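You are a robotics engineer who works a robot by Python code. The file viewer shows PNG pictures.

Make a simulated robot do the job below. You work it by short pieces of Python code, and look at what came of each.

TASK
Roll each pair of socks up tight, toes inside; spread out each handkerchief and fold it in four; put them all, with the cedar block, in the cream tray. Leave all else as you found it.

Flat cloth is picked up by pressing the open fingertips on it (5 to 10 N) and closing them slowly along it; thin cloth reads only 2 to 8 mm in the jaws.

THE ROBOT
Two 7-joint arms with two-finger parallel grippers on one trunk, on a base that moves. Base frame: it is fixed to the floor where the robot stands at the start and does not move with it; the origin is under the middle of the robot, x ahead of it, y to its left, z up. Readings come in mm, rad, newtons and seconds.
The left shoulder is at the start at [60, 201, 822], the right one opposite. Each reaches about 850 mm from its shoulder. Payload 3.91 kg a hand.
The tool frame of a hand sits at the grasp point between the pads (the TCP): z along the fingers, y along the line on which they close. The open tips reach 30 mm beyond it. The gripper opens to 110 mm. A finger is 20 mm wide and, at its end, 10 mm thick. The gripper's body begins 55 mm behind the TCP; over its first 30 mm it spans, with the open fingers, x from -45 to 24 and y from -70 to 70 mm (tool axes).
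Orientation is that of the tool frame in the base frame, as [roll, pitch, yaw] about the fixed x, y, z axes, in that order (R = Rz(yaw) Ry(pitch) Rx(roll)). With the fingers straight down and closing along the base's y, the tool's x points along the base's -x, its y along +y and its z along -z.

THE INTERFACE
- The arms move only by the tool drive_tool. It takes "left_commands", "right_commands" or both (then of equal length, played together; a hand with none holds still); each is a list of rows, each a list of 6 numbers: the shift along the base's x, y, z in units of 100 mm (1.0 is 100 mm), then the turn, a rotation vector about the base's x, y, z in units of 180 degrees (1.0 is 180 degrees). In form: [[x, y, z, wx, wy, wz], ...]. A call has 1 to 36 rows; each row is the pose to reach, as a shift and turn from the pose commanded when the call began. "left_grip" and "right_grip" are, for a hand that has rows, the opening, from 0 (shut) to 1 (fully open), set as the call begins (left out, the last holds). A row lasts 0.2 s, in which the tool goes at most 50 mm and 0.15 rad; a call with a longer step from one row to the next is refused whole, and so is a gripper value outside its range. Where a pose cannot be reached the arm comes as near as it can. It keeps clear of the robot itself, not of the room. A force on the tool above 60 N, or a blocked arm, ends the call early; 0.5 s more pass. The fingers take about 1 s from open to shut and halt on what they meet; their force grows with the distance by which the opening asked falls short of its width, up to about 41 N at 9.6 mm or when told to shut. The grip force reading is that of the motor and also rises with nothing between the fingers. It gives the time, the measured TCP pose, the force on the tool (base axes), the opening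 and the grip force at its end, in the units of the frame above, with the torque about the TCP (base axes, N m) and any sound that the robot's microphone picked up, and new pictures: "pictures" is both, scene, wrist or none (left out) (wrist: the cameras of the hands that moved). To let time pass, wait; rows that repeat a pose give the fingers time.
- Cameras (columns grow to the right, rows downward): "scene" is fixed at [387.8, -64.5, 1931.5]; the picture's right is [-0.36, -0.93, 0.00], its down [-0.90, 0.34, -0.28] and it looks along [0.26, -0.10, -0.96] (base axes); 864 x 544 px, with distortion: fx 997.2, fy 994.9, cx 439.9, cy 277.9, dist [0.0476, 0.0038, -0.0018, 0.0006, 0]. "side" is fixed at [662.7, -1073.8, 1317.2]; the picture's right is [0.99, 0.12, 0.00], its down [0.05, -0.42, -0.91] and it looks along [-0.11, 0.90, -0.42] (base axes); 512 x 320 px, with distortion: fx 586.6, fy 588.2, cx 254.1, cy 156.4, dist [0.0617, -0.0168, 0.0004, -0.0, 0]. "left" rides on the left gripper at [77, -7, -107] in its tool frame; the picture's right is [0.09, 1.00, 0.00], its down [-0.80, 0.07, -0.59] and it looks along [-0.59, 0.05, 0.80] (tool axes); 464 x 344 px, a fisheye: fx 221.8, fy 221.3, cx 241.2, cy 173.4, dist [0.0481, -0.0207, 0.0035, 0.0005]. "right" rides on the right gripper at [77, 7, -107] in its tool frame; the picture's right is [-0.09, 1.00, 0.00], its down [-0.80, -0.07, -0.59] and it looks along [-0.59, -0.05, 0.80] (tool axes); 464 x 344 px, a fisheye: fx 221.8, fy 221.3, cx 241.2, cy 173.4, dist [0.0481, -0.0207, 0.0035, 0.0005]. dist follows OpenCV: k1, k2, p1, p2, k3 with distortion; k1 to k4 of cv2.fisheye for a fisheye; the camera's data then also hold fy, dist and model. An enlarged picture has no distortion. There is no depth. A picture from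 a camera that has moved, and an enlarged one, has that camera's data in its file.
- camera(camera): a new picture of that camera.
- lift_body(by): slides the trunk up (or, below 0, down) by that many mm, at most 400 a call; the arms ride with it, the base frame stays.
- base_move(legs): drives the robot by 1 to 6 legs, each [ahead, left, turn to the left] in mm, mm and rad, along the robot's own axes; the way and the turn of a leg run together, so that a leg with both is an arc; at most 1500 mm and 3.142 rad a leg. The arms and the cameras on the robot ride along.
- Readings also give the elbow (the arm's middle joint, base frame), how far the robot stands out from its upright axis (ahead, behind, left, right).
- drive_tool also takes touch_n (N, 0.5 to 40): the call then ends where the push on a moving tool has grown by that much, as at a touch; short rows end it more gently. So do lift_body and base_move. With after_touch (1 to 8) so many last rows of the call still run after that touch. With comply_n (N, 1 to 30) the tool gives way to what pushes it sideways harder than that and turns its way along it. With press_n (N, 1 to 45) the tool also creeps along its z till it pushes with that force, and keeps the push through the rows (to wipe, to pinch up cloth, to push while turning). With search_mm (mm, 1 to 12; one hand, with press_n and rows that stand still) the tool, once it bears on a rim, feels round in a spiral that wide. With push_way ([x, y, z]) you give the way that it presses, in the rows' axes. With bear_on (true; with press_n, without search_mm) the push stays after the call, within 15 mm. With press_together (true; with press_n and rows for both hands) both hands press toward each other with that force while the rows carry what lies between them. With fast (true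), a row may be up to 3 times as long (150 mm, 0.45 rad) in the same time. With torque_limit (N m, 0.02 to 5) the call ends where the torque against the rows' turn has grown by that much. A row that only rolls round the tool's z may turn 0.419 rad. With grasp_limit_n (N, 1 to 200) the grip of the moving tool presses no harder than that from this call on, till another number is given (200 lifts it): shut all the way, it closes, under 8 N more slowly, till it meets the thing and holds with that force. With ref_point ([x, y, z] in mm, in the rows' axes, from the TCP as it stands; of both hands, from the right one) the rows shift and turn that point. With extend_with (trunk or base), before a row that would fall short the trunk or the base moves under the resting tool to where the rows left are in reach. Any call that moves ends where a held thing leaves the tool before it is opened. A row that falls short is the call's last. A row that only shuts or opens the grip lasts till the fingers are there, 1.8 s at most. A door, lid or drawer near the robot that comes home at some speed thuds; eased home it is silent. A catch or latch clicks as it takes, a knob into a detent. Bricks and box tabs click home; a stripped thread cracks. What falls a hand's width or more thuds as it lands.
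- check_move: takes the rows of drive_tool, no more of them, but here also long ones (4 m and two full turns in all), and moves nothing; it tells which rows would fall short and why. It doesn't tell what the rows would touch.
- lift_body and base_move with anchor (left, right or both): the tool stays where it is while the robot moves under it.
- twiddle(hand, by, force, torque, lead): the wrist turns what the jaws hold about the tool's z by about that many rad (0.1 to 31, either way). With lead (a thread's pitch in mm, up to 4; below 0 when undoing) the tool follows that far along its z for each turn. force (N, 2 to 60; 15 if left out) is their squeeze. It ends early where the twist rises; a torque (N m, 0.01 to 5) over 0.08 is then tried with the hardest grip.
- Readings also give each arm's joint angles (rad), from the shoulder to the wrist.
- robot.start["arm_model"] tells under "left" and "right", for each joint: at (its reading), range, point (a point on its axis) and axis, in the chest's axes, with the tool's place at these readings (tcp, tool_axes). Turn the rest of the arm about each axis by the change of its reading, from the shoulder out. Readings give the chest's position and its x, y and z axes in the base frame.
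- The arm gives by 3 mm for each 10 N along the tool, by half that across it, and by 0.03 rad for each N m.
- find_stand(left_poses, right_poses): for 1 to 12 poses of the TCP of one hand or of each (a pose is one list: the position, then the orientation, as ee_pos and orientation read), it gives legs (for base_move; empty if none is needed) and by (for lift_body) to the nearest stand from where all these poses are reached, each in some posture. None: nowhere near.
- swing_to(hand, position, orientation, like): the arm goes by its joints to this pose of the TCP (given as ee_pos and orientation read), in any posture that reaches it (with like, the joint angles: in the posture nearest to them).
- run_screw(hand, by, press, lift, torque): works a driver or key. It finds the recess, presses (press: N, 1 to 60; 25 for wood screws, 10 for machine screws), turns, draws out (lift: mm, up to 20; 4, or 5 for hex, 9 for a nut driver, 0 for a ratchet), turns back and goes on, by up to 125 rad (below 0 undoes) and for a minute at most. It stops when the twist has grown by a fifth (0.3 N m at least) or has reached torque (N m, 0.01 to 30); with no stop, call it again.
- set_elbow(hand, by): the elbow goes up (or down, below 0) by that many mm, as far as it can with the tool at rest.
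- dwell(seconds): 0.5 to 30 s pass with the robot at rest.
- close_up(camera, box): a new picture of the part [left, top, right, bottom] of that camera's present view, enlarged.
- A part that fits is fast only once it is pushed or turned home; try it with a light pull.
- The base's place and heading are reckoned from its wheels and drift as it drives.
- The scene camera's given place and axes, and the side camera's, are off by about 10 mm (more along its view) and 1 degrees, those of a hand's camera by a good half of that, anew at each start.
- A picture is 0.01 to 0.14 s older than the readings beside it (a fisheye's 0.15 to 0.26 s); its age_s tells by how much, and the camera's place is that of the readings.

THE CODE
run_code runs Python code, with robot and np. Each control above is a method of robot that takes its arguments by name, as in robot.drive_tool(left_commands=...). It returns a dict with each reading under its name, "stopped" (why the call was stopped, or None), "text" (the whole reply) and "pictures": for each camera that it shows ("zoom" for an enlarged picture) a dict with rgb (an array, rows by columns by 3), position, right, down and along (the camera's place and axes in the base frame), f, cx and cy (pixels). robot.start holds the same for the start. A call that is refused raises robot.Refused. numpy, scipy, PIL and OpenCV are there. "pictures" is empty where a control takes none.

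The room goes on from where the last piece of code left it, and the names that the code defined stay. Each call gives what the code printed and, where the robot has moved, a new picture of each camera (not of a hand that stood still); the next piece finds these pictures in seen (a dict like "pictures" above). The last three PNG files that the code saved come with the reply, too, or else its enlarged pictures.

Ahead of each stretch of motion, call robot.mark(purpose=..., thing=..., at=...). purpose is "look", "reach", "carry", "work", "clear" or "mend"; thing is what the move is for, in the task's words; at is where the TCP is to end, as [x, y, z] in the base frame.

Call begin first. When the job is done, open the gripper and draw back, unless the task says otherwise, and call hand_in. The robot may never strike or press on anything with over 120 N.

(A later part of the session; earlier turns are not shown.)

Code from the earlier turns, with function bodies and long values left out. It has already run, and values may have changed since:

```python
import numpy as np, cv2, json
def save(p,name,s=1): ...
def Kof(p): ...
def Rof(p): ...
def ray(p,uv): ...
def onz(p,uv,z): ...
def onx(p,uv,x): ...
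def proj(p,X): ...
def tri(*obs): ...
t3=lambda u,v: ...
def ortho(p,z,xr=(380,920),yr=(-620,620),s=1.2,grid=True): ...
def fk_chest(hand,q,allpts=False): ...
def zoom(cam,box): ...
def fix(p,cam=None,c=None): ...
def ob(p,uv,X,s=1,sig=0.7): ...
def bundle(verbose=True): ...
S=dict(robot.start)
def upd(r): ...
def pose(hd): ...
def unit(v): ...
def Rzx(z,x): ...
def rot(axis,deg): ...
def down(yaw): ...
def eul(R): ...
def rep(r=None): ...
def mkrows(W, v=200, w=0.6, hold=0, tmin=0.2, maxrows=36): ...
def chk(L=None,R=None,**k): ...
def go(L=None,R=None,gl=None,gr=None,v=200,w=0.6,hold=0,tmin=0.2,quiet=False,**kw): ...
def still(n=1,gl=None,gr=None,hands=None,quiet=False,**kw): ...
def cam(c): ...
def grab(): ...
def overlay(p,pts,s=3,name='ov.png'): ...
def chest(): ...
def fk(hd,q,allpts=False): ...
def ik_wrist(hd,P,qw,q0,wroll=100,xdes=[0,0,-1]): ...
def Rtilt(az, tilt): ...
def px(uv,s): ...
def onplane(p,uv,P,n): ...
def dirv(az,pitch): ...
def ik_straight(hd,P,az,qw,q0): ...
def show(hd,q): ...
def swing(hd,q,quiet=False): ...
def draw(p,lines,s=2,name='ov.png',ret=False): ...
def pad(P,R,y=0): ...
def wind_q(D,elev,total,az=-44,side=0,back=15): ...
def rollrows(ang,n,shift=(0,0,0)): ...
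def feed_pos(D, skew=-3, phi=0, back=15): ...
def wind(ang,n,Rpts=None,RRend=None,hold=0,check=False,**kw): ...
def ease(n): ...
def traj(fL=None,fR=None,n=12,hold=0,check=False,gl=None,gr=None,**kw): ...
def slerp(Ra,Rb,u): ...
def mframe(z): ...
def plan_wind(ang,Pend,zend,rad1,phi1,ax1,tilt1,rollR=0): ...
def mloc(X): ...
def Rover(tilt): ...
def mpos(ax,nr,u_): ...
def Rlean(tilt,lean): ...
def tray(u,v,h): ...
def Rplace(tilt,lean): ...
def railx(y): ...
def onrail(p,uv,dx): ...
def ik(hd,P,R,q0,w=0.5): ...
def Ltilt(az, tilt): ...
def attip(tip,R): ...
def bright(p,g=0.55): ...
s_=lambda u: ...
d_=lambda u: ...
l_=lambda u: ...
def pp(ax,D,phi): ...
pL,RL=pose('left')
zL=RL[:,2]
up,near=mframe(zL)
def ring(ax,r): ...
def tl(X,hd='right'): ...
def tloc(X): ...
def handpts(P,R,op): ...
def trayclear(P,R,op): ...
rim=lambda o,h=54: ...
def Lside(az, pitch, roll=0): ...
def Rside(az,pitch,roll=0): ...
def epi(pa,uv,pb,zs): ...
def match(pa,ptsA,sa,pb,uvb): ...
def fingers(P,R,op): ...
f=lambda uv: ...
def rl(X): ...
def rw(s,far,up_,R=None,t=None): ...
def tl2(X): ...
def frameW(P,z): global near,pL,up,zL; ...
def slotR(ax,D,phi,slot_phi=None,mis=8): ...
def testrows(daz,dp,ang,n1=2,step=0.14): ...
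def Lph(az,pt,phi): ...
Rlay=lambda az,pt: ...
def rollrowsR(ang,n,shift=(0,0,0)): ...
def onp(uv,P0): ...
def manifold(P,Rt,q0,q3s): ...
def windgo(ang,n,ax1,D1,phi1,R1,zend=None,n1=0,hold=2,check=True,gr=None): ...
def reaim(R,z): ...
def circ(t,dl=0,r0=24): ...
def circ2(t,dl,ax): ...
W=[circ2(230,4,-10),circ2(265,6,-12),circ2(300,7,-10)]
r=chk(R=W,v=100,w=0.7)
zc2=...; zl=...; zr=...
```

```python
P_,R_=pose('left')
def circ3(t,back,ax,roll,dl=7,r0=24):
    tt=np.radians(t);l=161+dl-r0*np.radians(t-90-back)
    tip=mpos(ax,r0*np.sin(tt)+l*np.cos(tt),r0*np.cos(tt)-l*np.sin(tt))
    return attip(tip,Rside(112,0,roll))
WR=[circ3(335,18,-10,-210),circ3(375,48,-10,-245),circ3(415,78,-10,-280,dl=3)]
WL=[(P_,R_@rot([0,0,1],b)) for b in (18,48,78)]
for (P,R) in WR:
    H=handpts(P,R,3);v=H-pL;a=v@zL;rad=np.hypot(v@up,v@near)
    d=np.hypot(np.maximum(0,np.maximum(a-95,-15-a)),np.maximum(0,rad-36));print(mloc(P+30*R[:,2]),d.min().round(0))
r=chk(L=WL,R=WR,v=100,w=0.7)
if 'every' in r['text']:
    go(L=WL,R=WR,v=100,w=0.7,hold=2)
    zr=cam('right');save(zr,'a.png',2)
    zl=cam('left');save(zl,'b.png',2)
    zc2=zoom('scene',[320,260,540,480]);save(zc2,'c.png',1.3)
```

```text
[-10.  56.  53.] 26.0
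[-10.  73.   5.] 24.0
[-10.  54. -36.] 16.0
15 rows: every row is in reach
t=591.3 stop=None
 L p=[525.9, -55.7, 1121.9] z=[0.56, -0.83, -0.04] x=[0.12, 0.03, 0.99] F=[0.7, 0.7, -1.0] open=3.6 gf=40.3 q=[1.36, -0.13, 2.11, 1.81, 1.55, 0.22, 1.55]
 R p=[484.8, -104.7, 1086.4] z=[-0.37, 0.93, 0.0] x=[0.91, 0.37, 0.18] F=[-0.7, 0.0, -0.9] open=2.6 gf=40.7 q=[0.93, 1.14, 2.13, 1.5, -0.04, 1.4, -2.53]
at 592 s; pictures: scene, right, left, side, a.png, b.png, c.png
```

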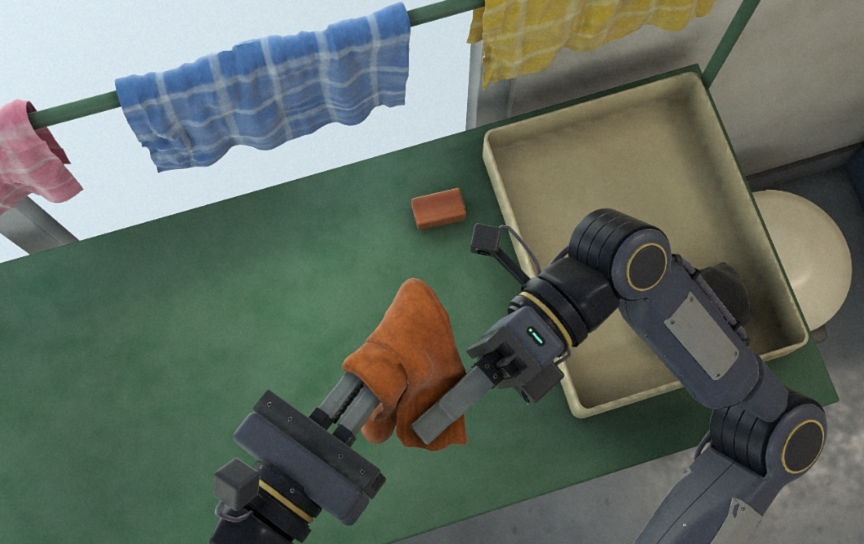

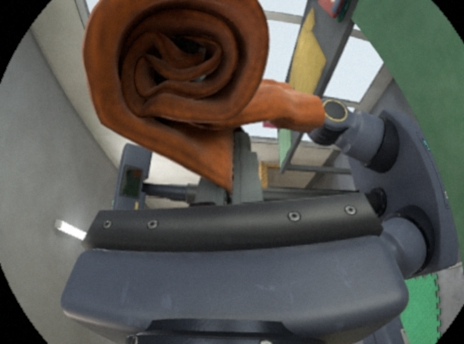

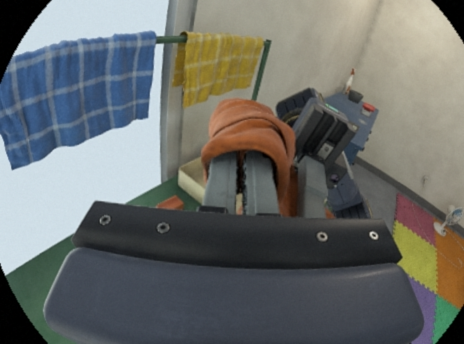

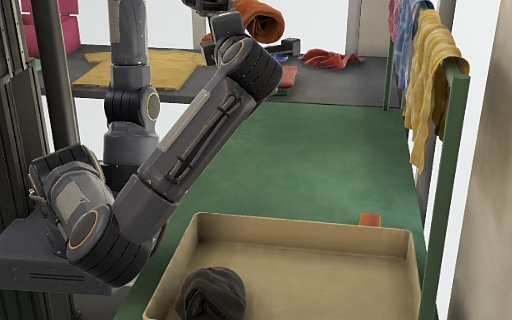

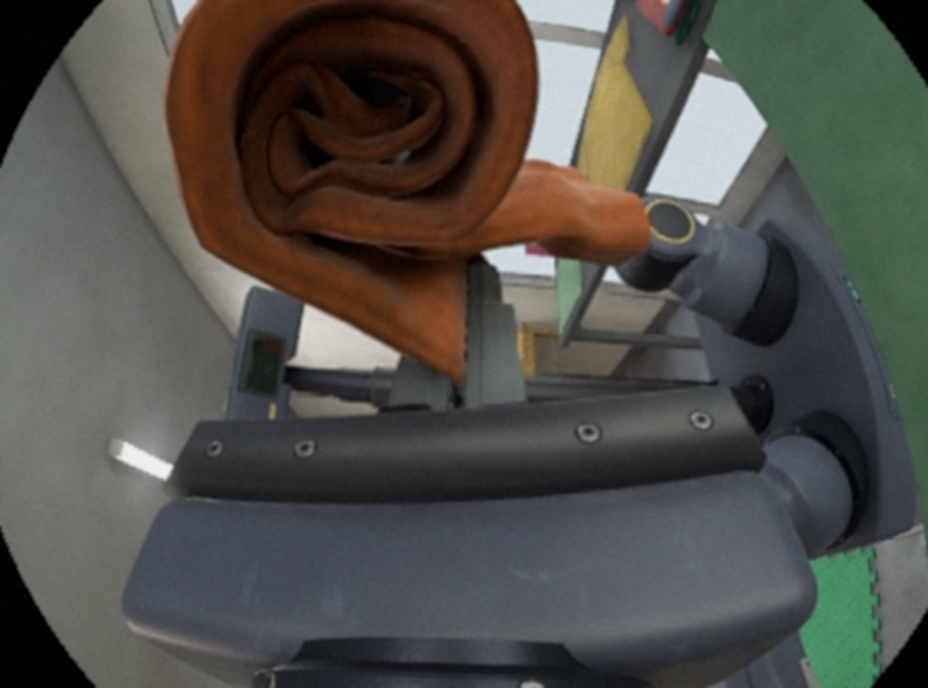

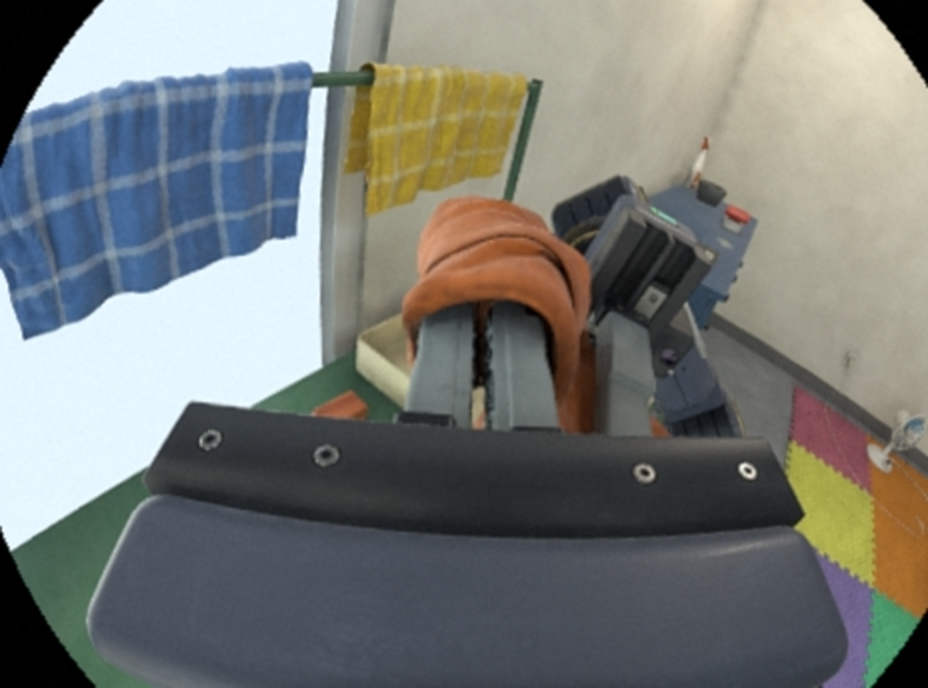

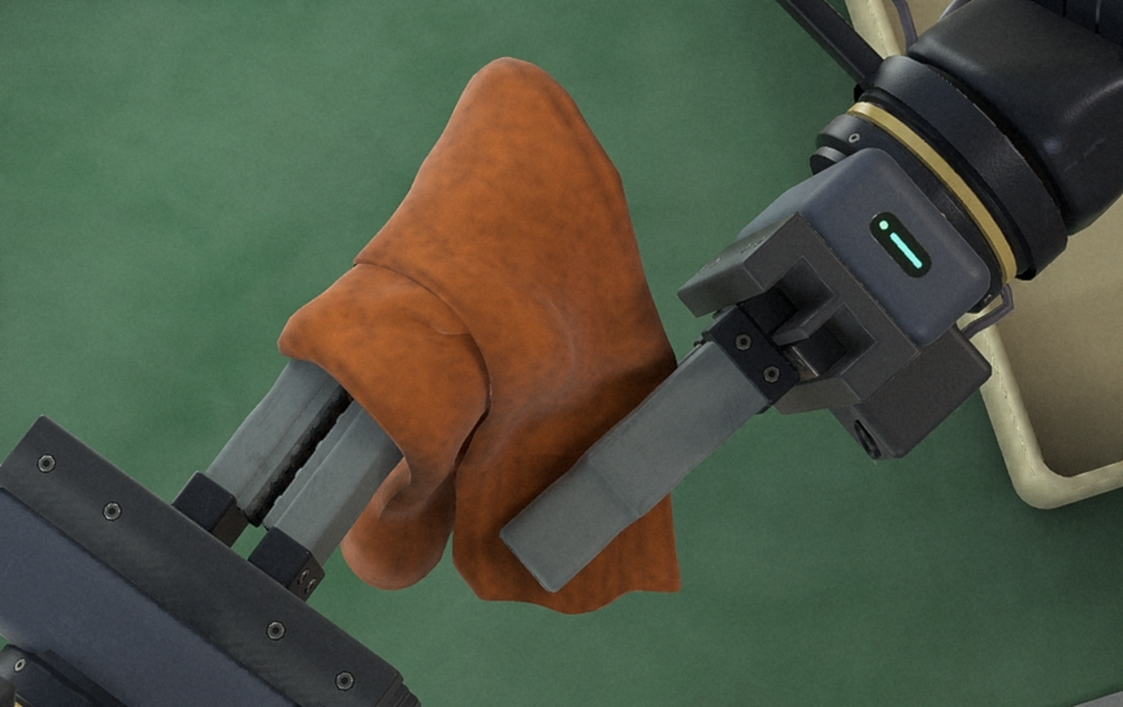

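```python
pR,RR=pose('right');P_,R_=pose('left');print(S['right_elbow'])
RLe=reaim(R_,dirv(-46,-16));PLe=np.array([532,-62,1005.])
w1=(pR+3*near+np.array([0,0,-6]),RR);w2=(pR+42*near+14*zL+np.array([0,0,-16]),RR)
frameW(PLe,RLe[:,2])
Rc=Rlean(42,0);Pc,_=attip(pp(46,58,42),Rc)
w3=(np.array([470,-185,1075.]),slerp(RR,Rc,0.55))
WR=[w1,w2,w3,(Pc,Rc)]
WL=[(P_,R_),(P_,R_),(P_+(PLe-P_)*0.55,slerp(R_,RLe,0.55)),(PLe,RLe)]
r=chk(L=WL,R=WR,v=[10,60,130,130],w=0.7)
qq=np.array(S['right_joint angles'])
for P,R in WR:
    qq,e=ik('right',P,R,qq,w=2);o=fk('right',qq,True)[2];print(qq.round(2),round(e,1),o[3].round(0),o[5].round(0))
```

```text
[379.0, -426.0, 870.0]
24 rows: every row is in reach
[ 0.94  1.16  2.13  1.52 -0.04  1.39 -2.54] 0.0 [ 376. -428.  864.] [ 559. -297. 1080.]
[ 1.06  1.19  2.2   1.57 -0.01  1.44 -2.52] 0.0 [ 349. -446.  847.] [ 534. -330. 1069.]
[ 1.47  0.83  2.27  1.52 -0.13  1.47 -2.1 ] 0.0 [ 220. -458.  951.] [ 445. -374. 1151.]
[ 1.52  0.4   2.09  1.47 -0.23  1.38 -1.79] 0.0 [ 201. -377. 1069.] [ 463. -273. 1202.]
at 592 s; pictures: scene, side
```

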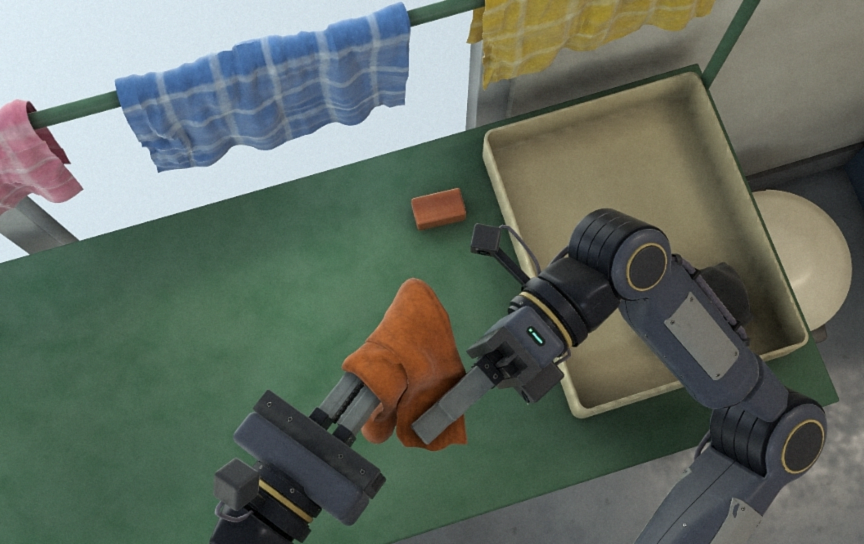

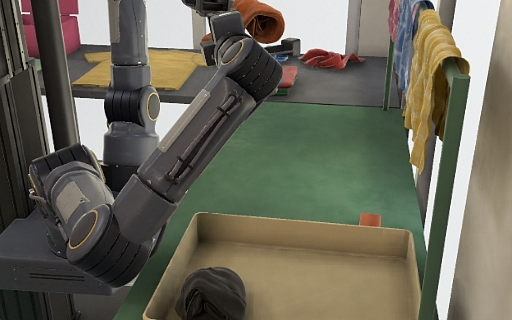

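```python
robot.mark(purpose='reach',thing='orange socks',at=Pc.tolist())
go(R=WR[:2],gr=18,v=[10,60],quiet=True)
go(L=WL[2:],R=WR[2:],gr=92,v=130,w=0.7,hold=1);print(S['right_elbow'])
zr=cam('right');save(zr,'a.png',2)
zs=zoom('side',[185,20,335,160]);save(zs,'b.png',2)
zl=cam('left');save(zl,'c.png',2)
```

```text
t=597.8 stop=None
 L p=[531.6, -61.8, 1005.7] z=[0.67, -0.69, -0.28] x=[0.26, -0.14, 0.96] F=[0.9, 0.6, -0.2] open=3.6 gf=40.9 q=[1.31, -0.32, 2.02, 1.97, 1.83, 0.11, 1.38]
 R p=[533.3, -148.3, 1054.8] z=[0.34, 0.62, -0.71] x=[0.67, -0.69, -0.28] F=[-0.6, -0.7, -0.7] open=91.7 gf=0.0 q=[1.56, 0.38, 2.1, 1.47, -0.2, 1.38, -1.82]
[196.0, -372.0, 1073.0]
at 599 s; pictures: scene, right, left, side, a.png, b.png, c.png
```

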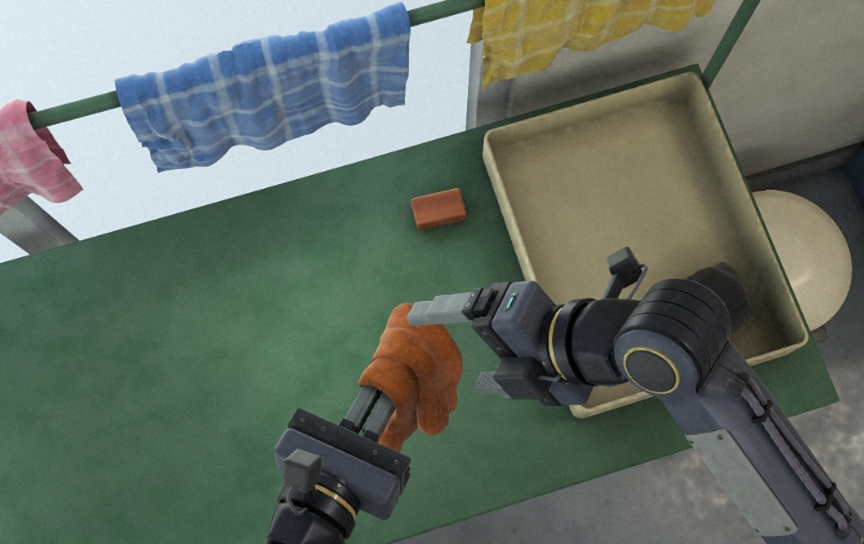

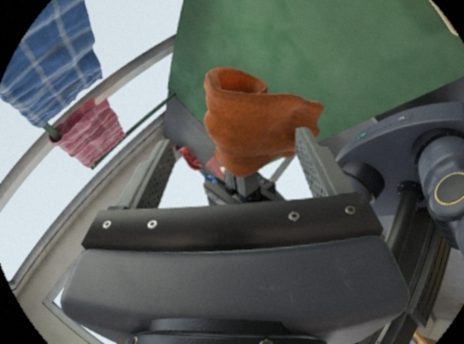

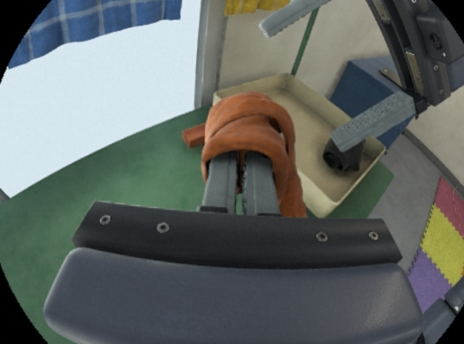

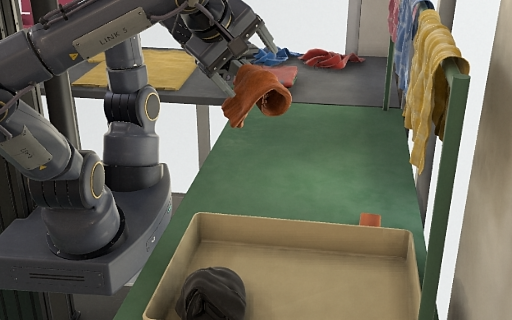

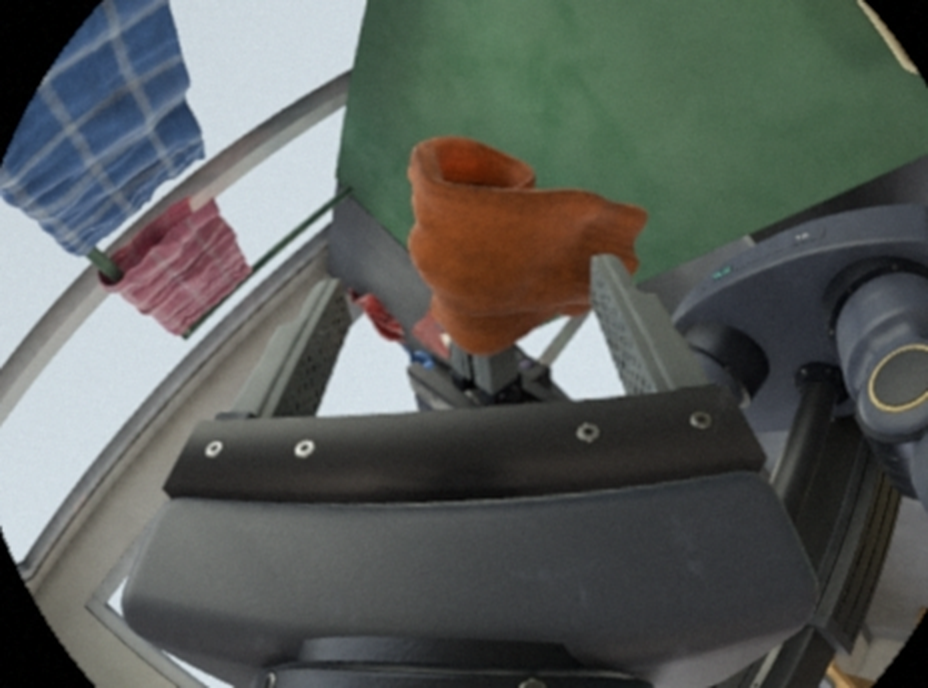

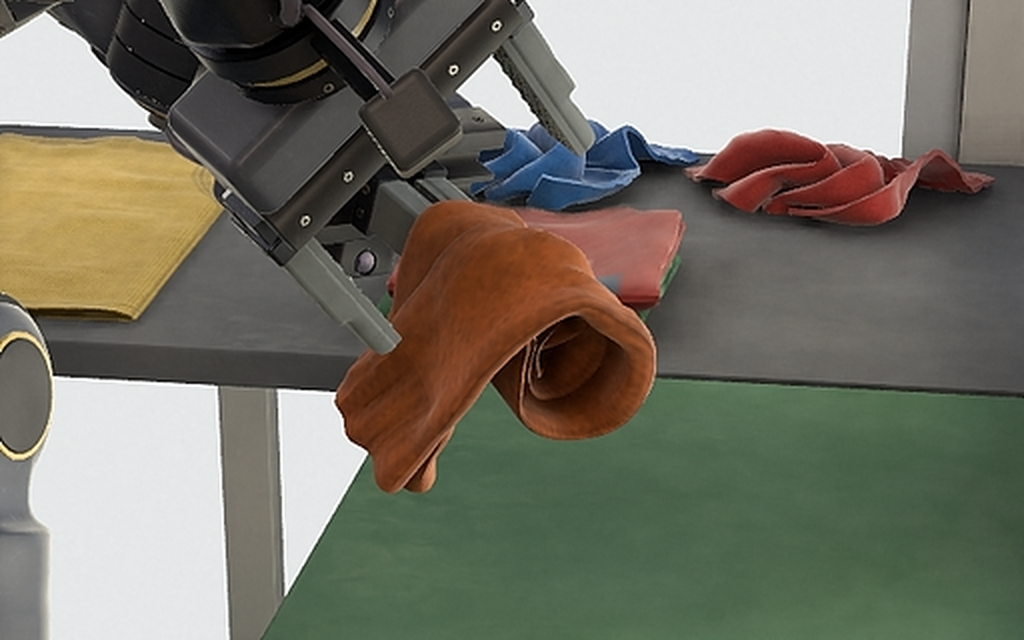

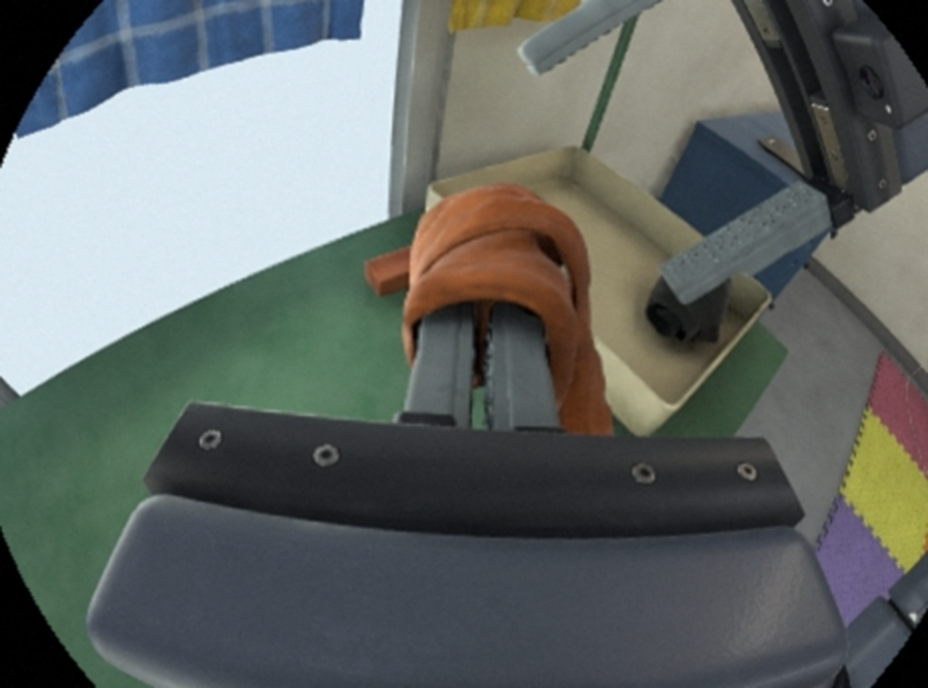

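```python
import inspect
rep()
ps=cam('scene');pd=cam('side');pr=cam('right');pl=cam('left')
save(ps,'a.png',1.5)
z1=zoom('side',[120,60,280,160]); save(pd,'b.png',2)
save(np.hstack([pl['rgb'],pr['rgb']]),'c.png',1.7)
```

```text
t=597.8 stop=None
 L p=[531.6, -61.8, 1005.7] z=[0.67, -0.69, -0.28] x=[0.26, -0.14, 0.96] F=[0.9, 0.6, -0.2] open=3.6 gf=40.9 q=[1.31, -0.32, 2.02, 1.97, 1.83, 0.11, 1.38]
 R p=[533.3, -148.3, 1054.8] z=[0.34, 0.62, -0.71] x=[0.67, -0.69, -0.28] F=[-0.6, -0.7, -0.7] open=91.7 gf=0.0 q=[1.56, 0.38, 2.1, 1.47, -0.2, 1.38, -1.82]
at 603 s; pictures: a.png, b.png, c.png
```

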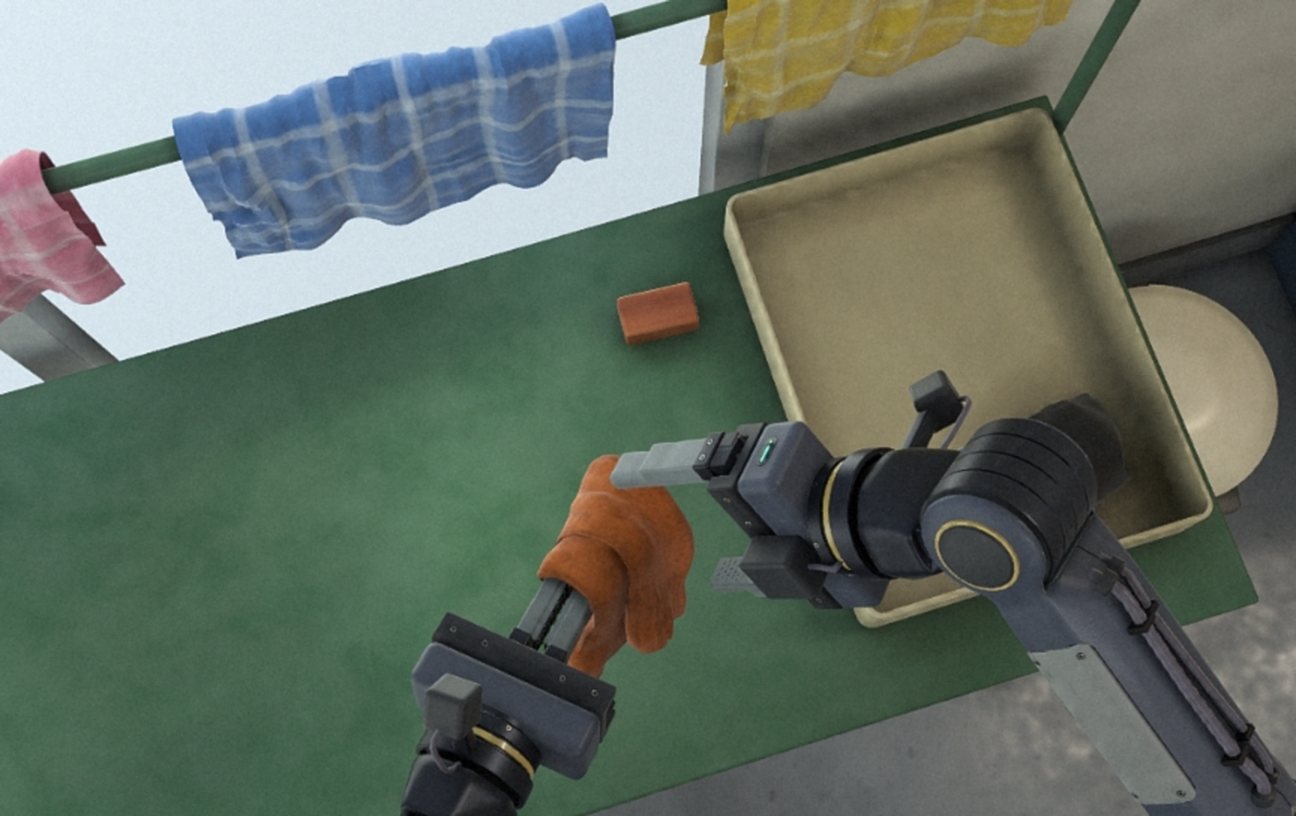

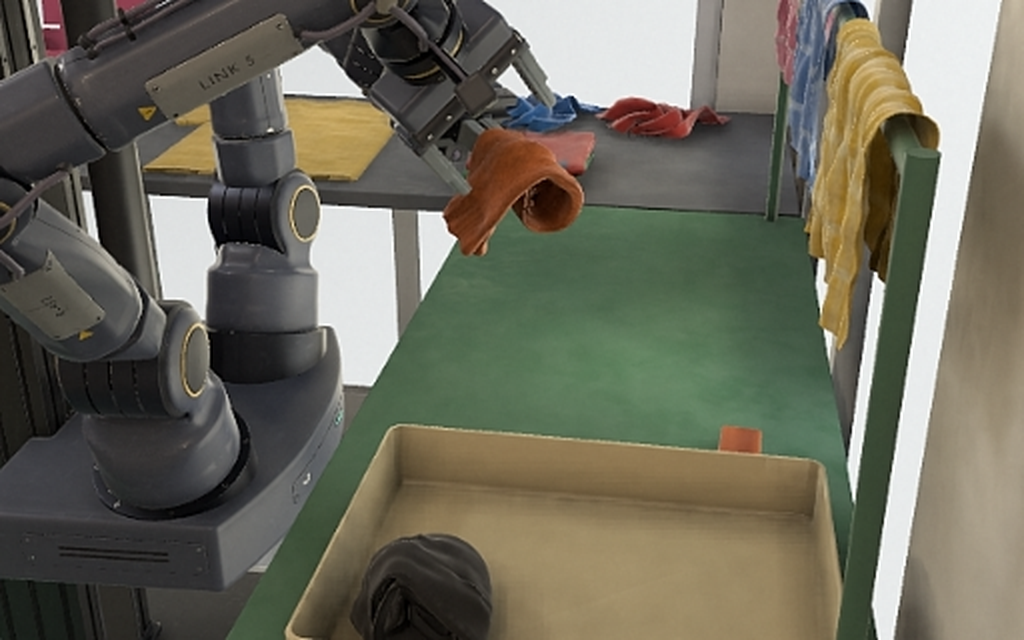

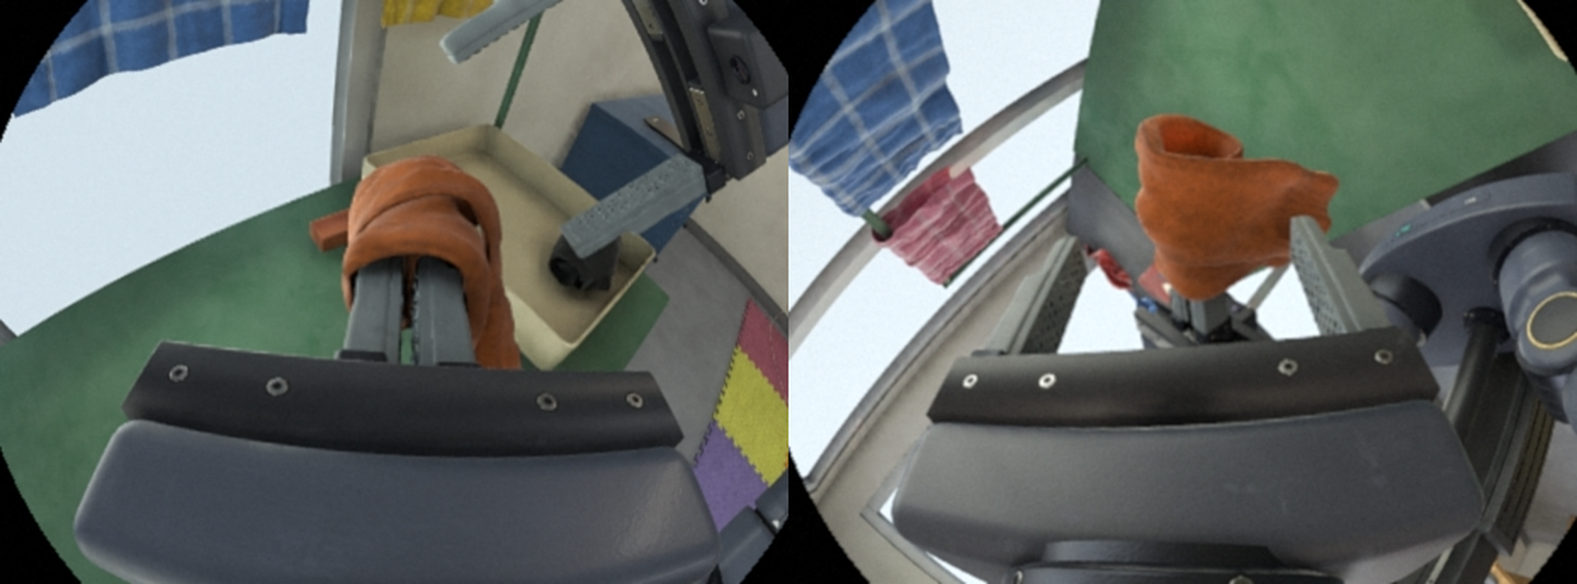

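```python
zs=zoom('scene',[330,270,510,470]); zd=zoom('side',[200,40,310,140]); zr=zoom('right',[150,40,370,210]); zl=zoom('left',[160,60,360,230])
print([z['rgb'].shape for z in (zs,zd,zr,zl)])
Pc,Rc=attip(pp(45,-28,42),Rlean(42,0))
L=fingers(Pc,Rc,92)+[[mpos(-10,0,0),mpos(90,0,0)]]+fingers(Pc,Rc,14)
ims=[draw(z,L,1,ret=True) for z in (zs,zd,zr,zl)]
def tile(ims,h=520):
    ims=[cv2.resize(i,(int(i.shape[1]*h/i.shape[0]),h),interpolation=cv2.INTER_CUBIC) for i in ims]; return np.hstack(ims)
save(tile(ims[:2],700),'a.png'); save(tile(ims[2:],600),'b.png')
```

```text
[(544, 864, 3), (320, 512, 3), (464, 464, 3), (464, 464, 3)]
at 606 s; pictures: b.png
```

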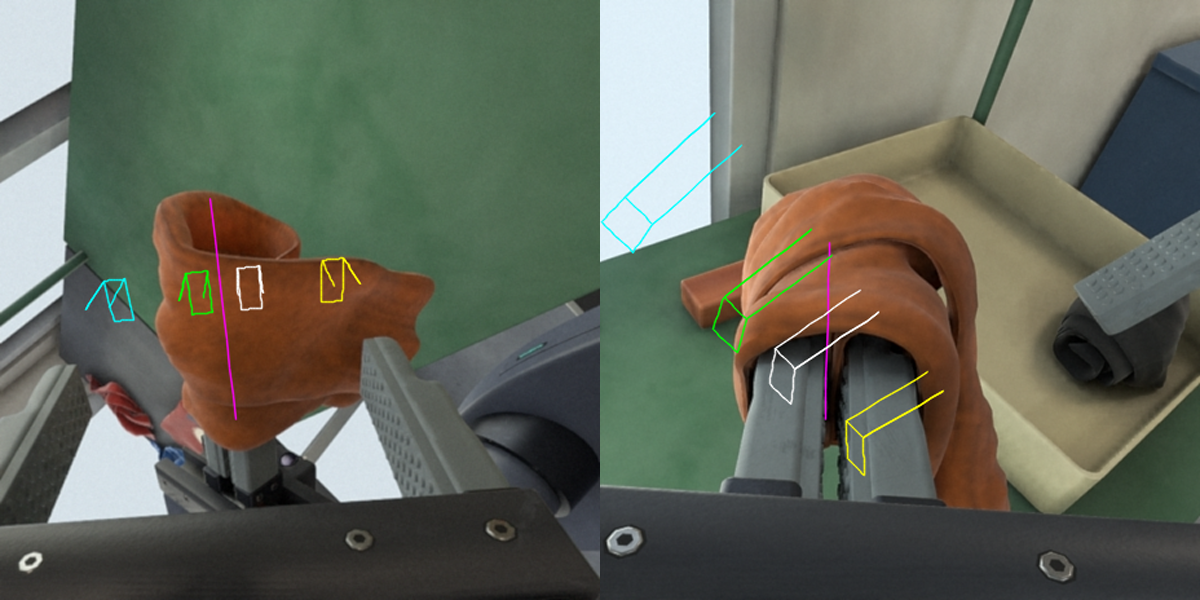

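```python
save(ims[0],'a.png',1.4); save(ims[1],'b.png',2.2)
```

```text
at 606 s; pictures: a.png, b.png
```

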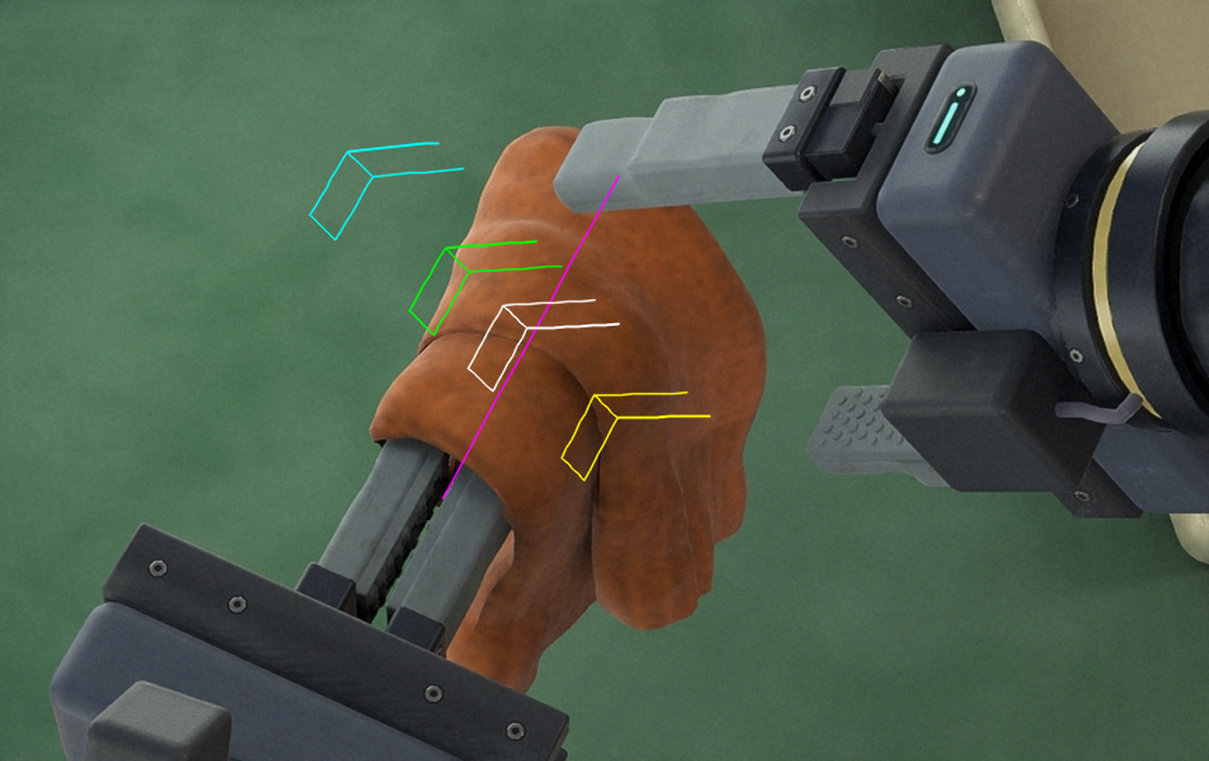

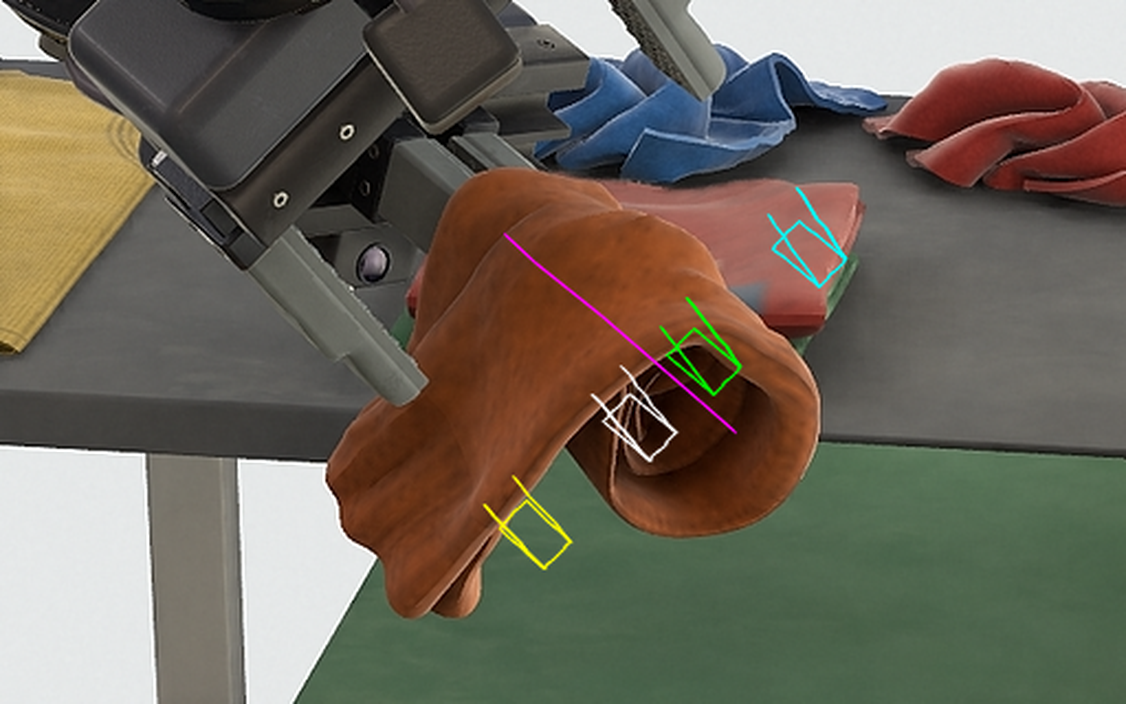

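```python
Pc,Rc=attip(pp(44,-28,42),Rlean(42,0))
r=chk(R=[(Pc,Rc)],v=70)
if 'every' in r['text']:
    robot.mark(purpose='reach',thing='orange pair of socks (roll)',at=Pc.tolist())
    r=go(R=[(Pc,Rc)],gr=104,v=70)
zs=zoom('scene',[330,270,510,470]); zd=zoom('side',[200,40,310,140]); zr=zoom('right',[150,40,370,210]); zl=zoom('left',[160,60,360,230])
save(tile([zs['rgb'],zd['rgb']],480),'a.png'); save(tile([zr['rgb'],zl['rgb']],600),'b.png')
```

```text
8 rows: every row is in reach
t=609.3 stop=None
 L p=[531.8, -61.6, 1005.7] z=[0.67, -0.69, -0.28] x=[0.26, -0.14, 0.96] F=[0.8, 0.6, -0.4] open=3.6 gf=41.3 q=[1.31, -0.31, 2.02, 1.97, 1.83, 0.11, 1.38]
 R p=[560.2, -92.5, 994.6] z=[0.34, 0.61, -0.72] x=[0.67, -0.69, -0.27] F=[-0.8, -1.0, -0.5] open=103.6 gf=0.2 q=[1.39, 0.31, 1.86, 1.65, -0.15, 1.11, -1.85]
at 610 s; pictures: scene, right, side, a.png, b.png
```

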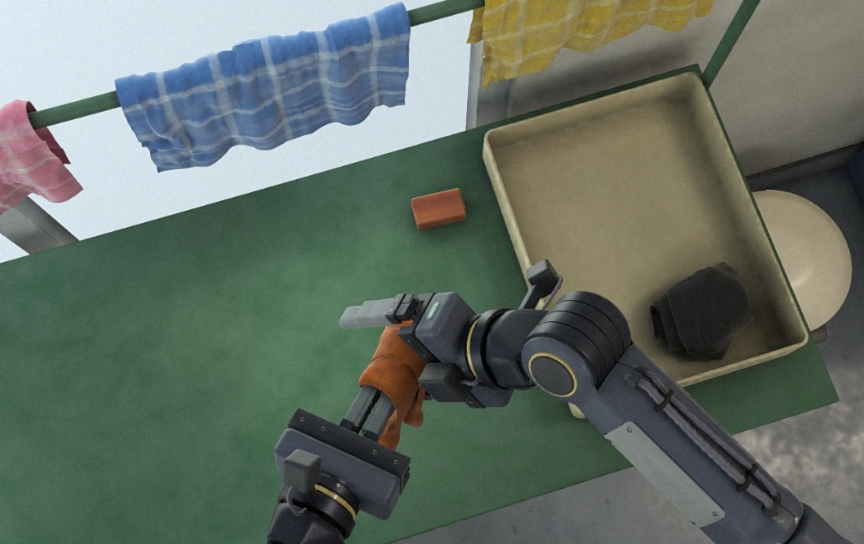

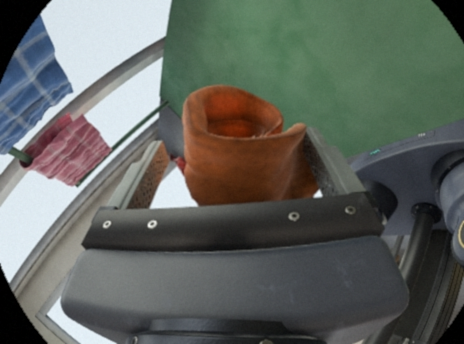

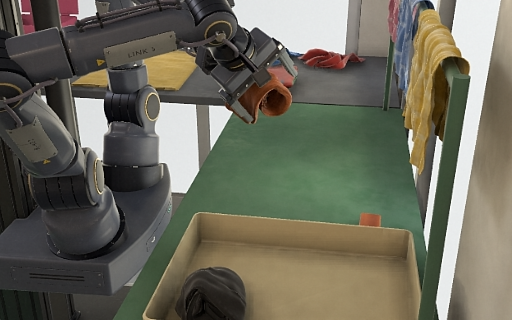

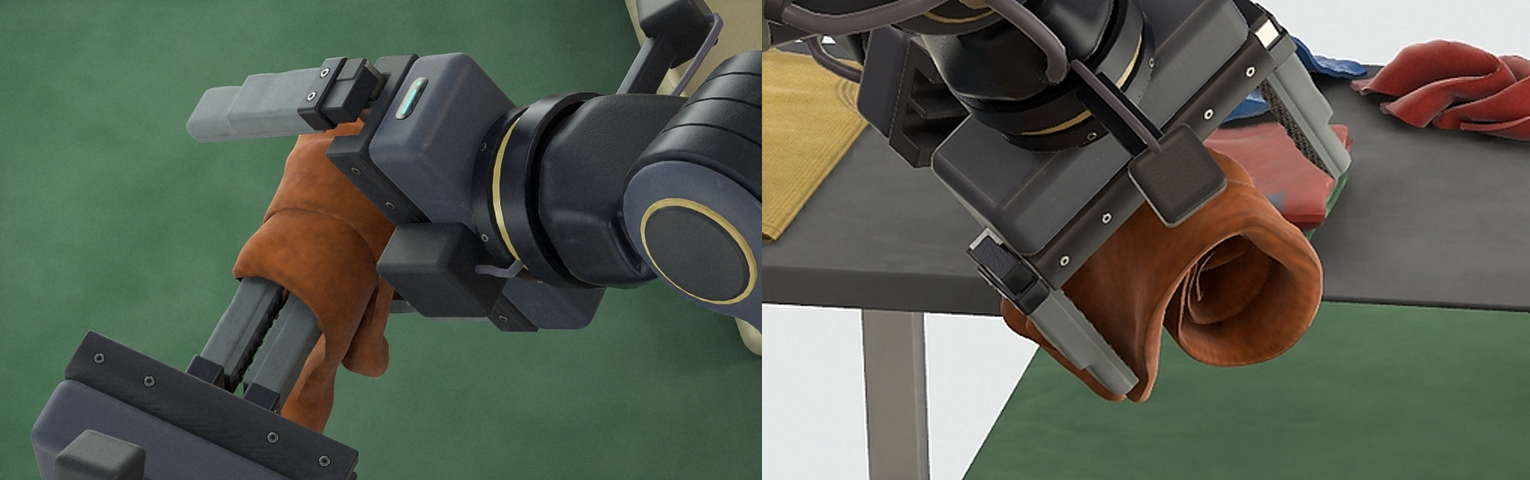

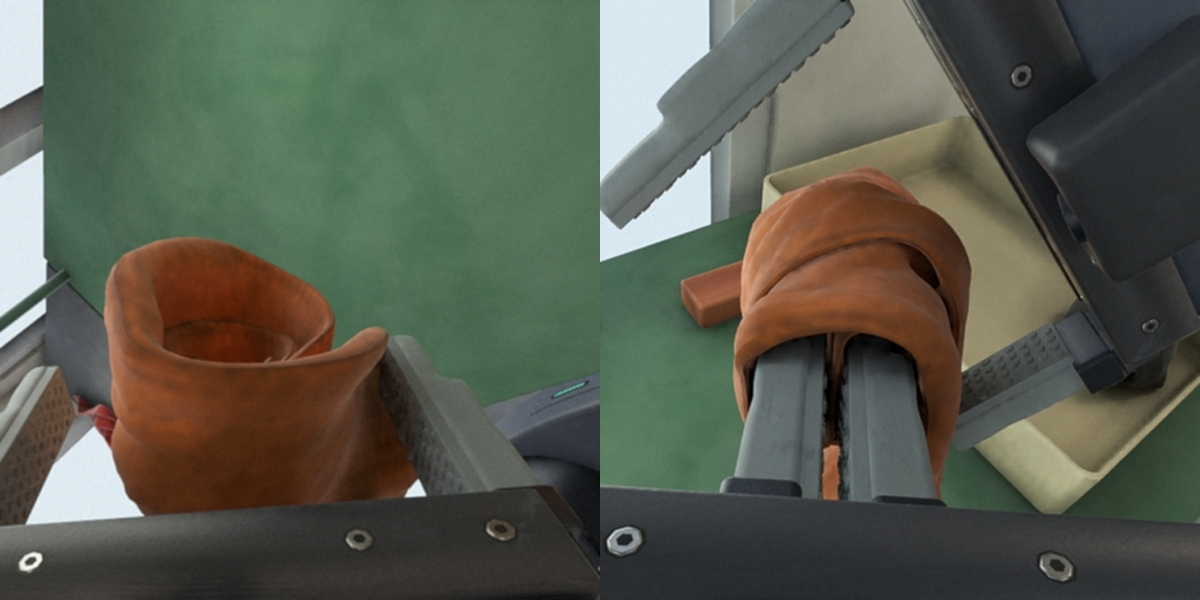

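```python
robot.mark(purpose='work',thing='orange pair of socks (clamp the roll)',at=pose('right')[0].tolist())
r=still(8,gr=0,grasp_limit_n=25)
def look4(bs=[330,270,510,470],bd=[200,40,310,140],br=[150,40,370,210],bl=[160,60,360,230]):
    global zs,zd,zr,zl
    zs=zoom('scene',bs); zd=zoom('side',bd); zr=zoom('right',br); zl=zoom('left',bl)
    save(tile([zs['rgb'],zd['rgb']],480),'a.png'); save(tile([zr['rgb'],zl['rgb']],600),'b.png')
look4()
```

```text
t=615.5 stop=None
 L p=[530.9, -60.0, 1006.8] z=[0.67, -0.69, -0.28] x=[0.25, -0.14, 0.96] F=[-2.3, 6.5, 4.2] open=4.0 gf=40.4 q=[1.3, -0.3, 2.02, 1.97, 1.82, 0.1, 1.38]
 R p=[561.5, -95.0, 992.7] z=[0.34, 0.61, -0.72] x=[0.67, -0.69, -0.27] F=[2.6, -6.4, -1.0] open=19.8 gf=21.9 q=[1.38, 0.31, 1.84, 1.65, -0.16, 1.12, -1.86]
at 617 s; pictures: scene, right, side, a.png, b.png
```

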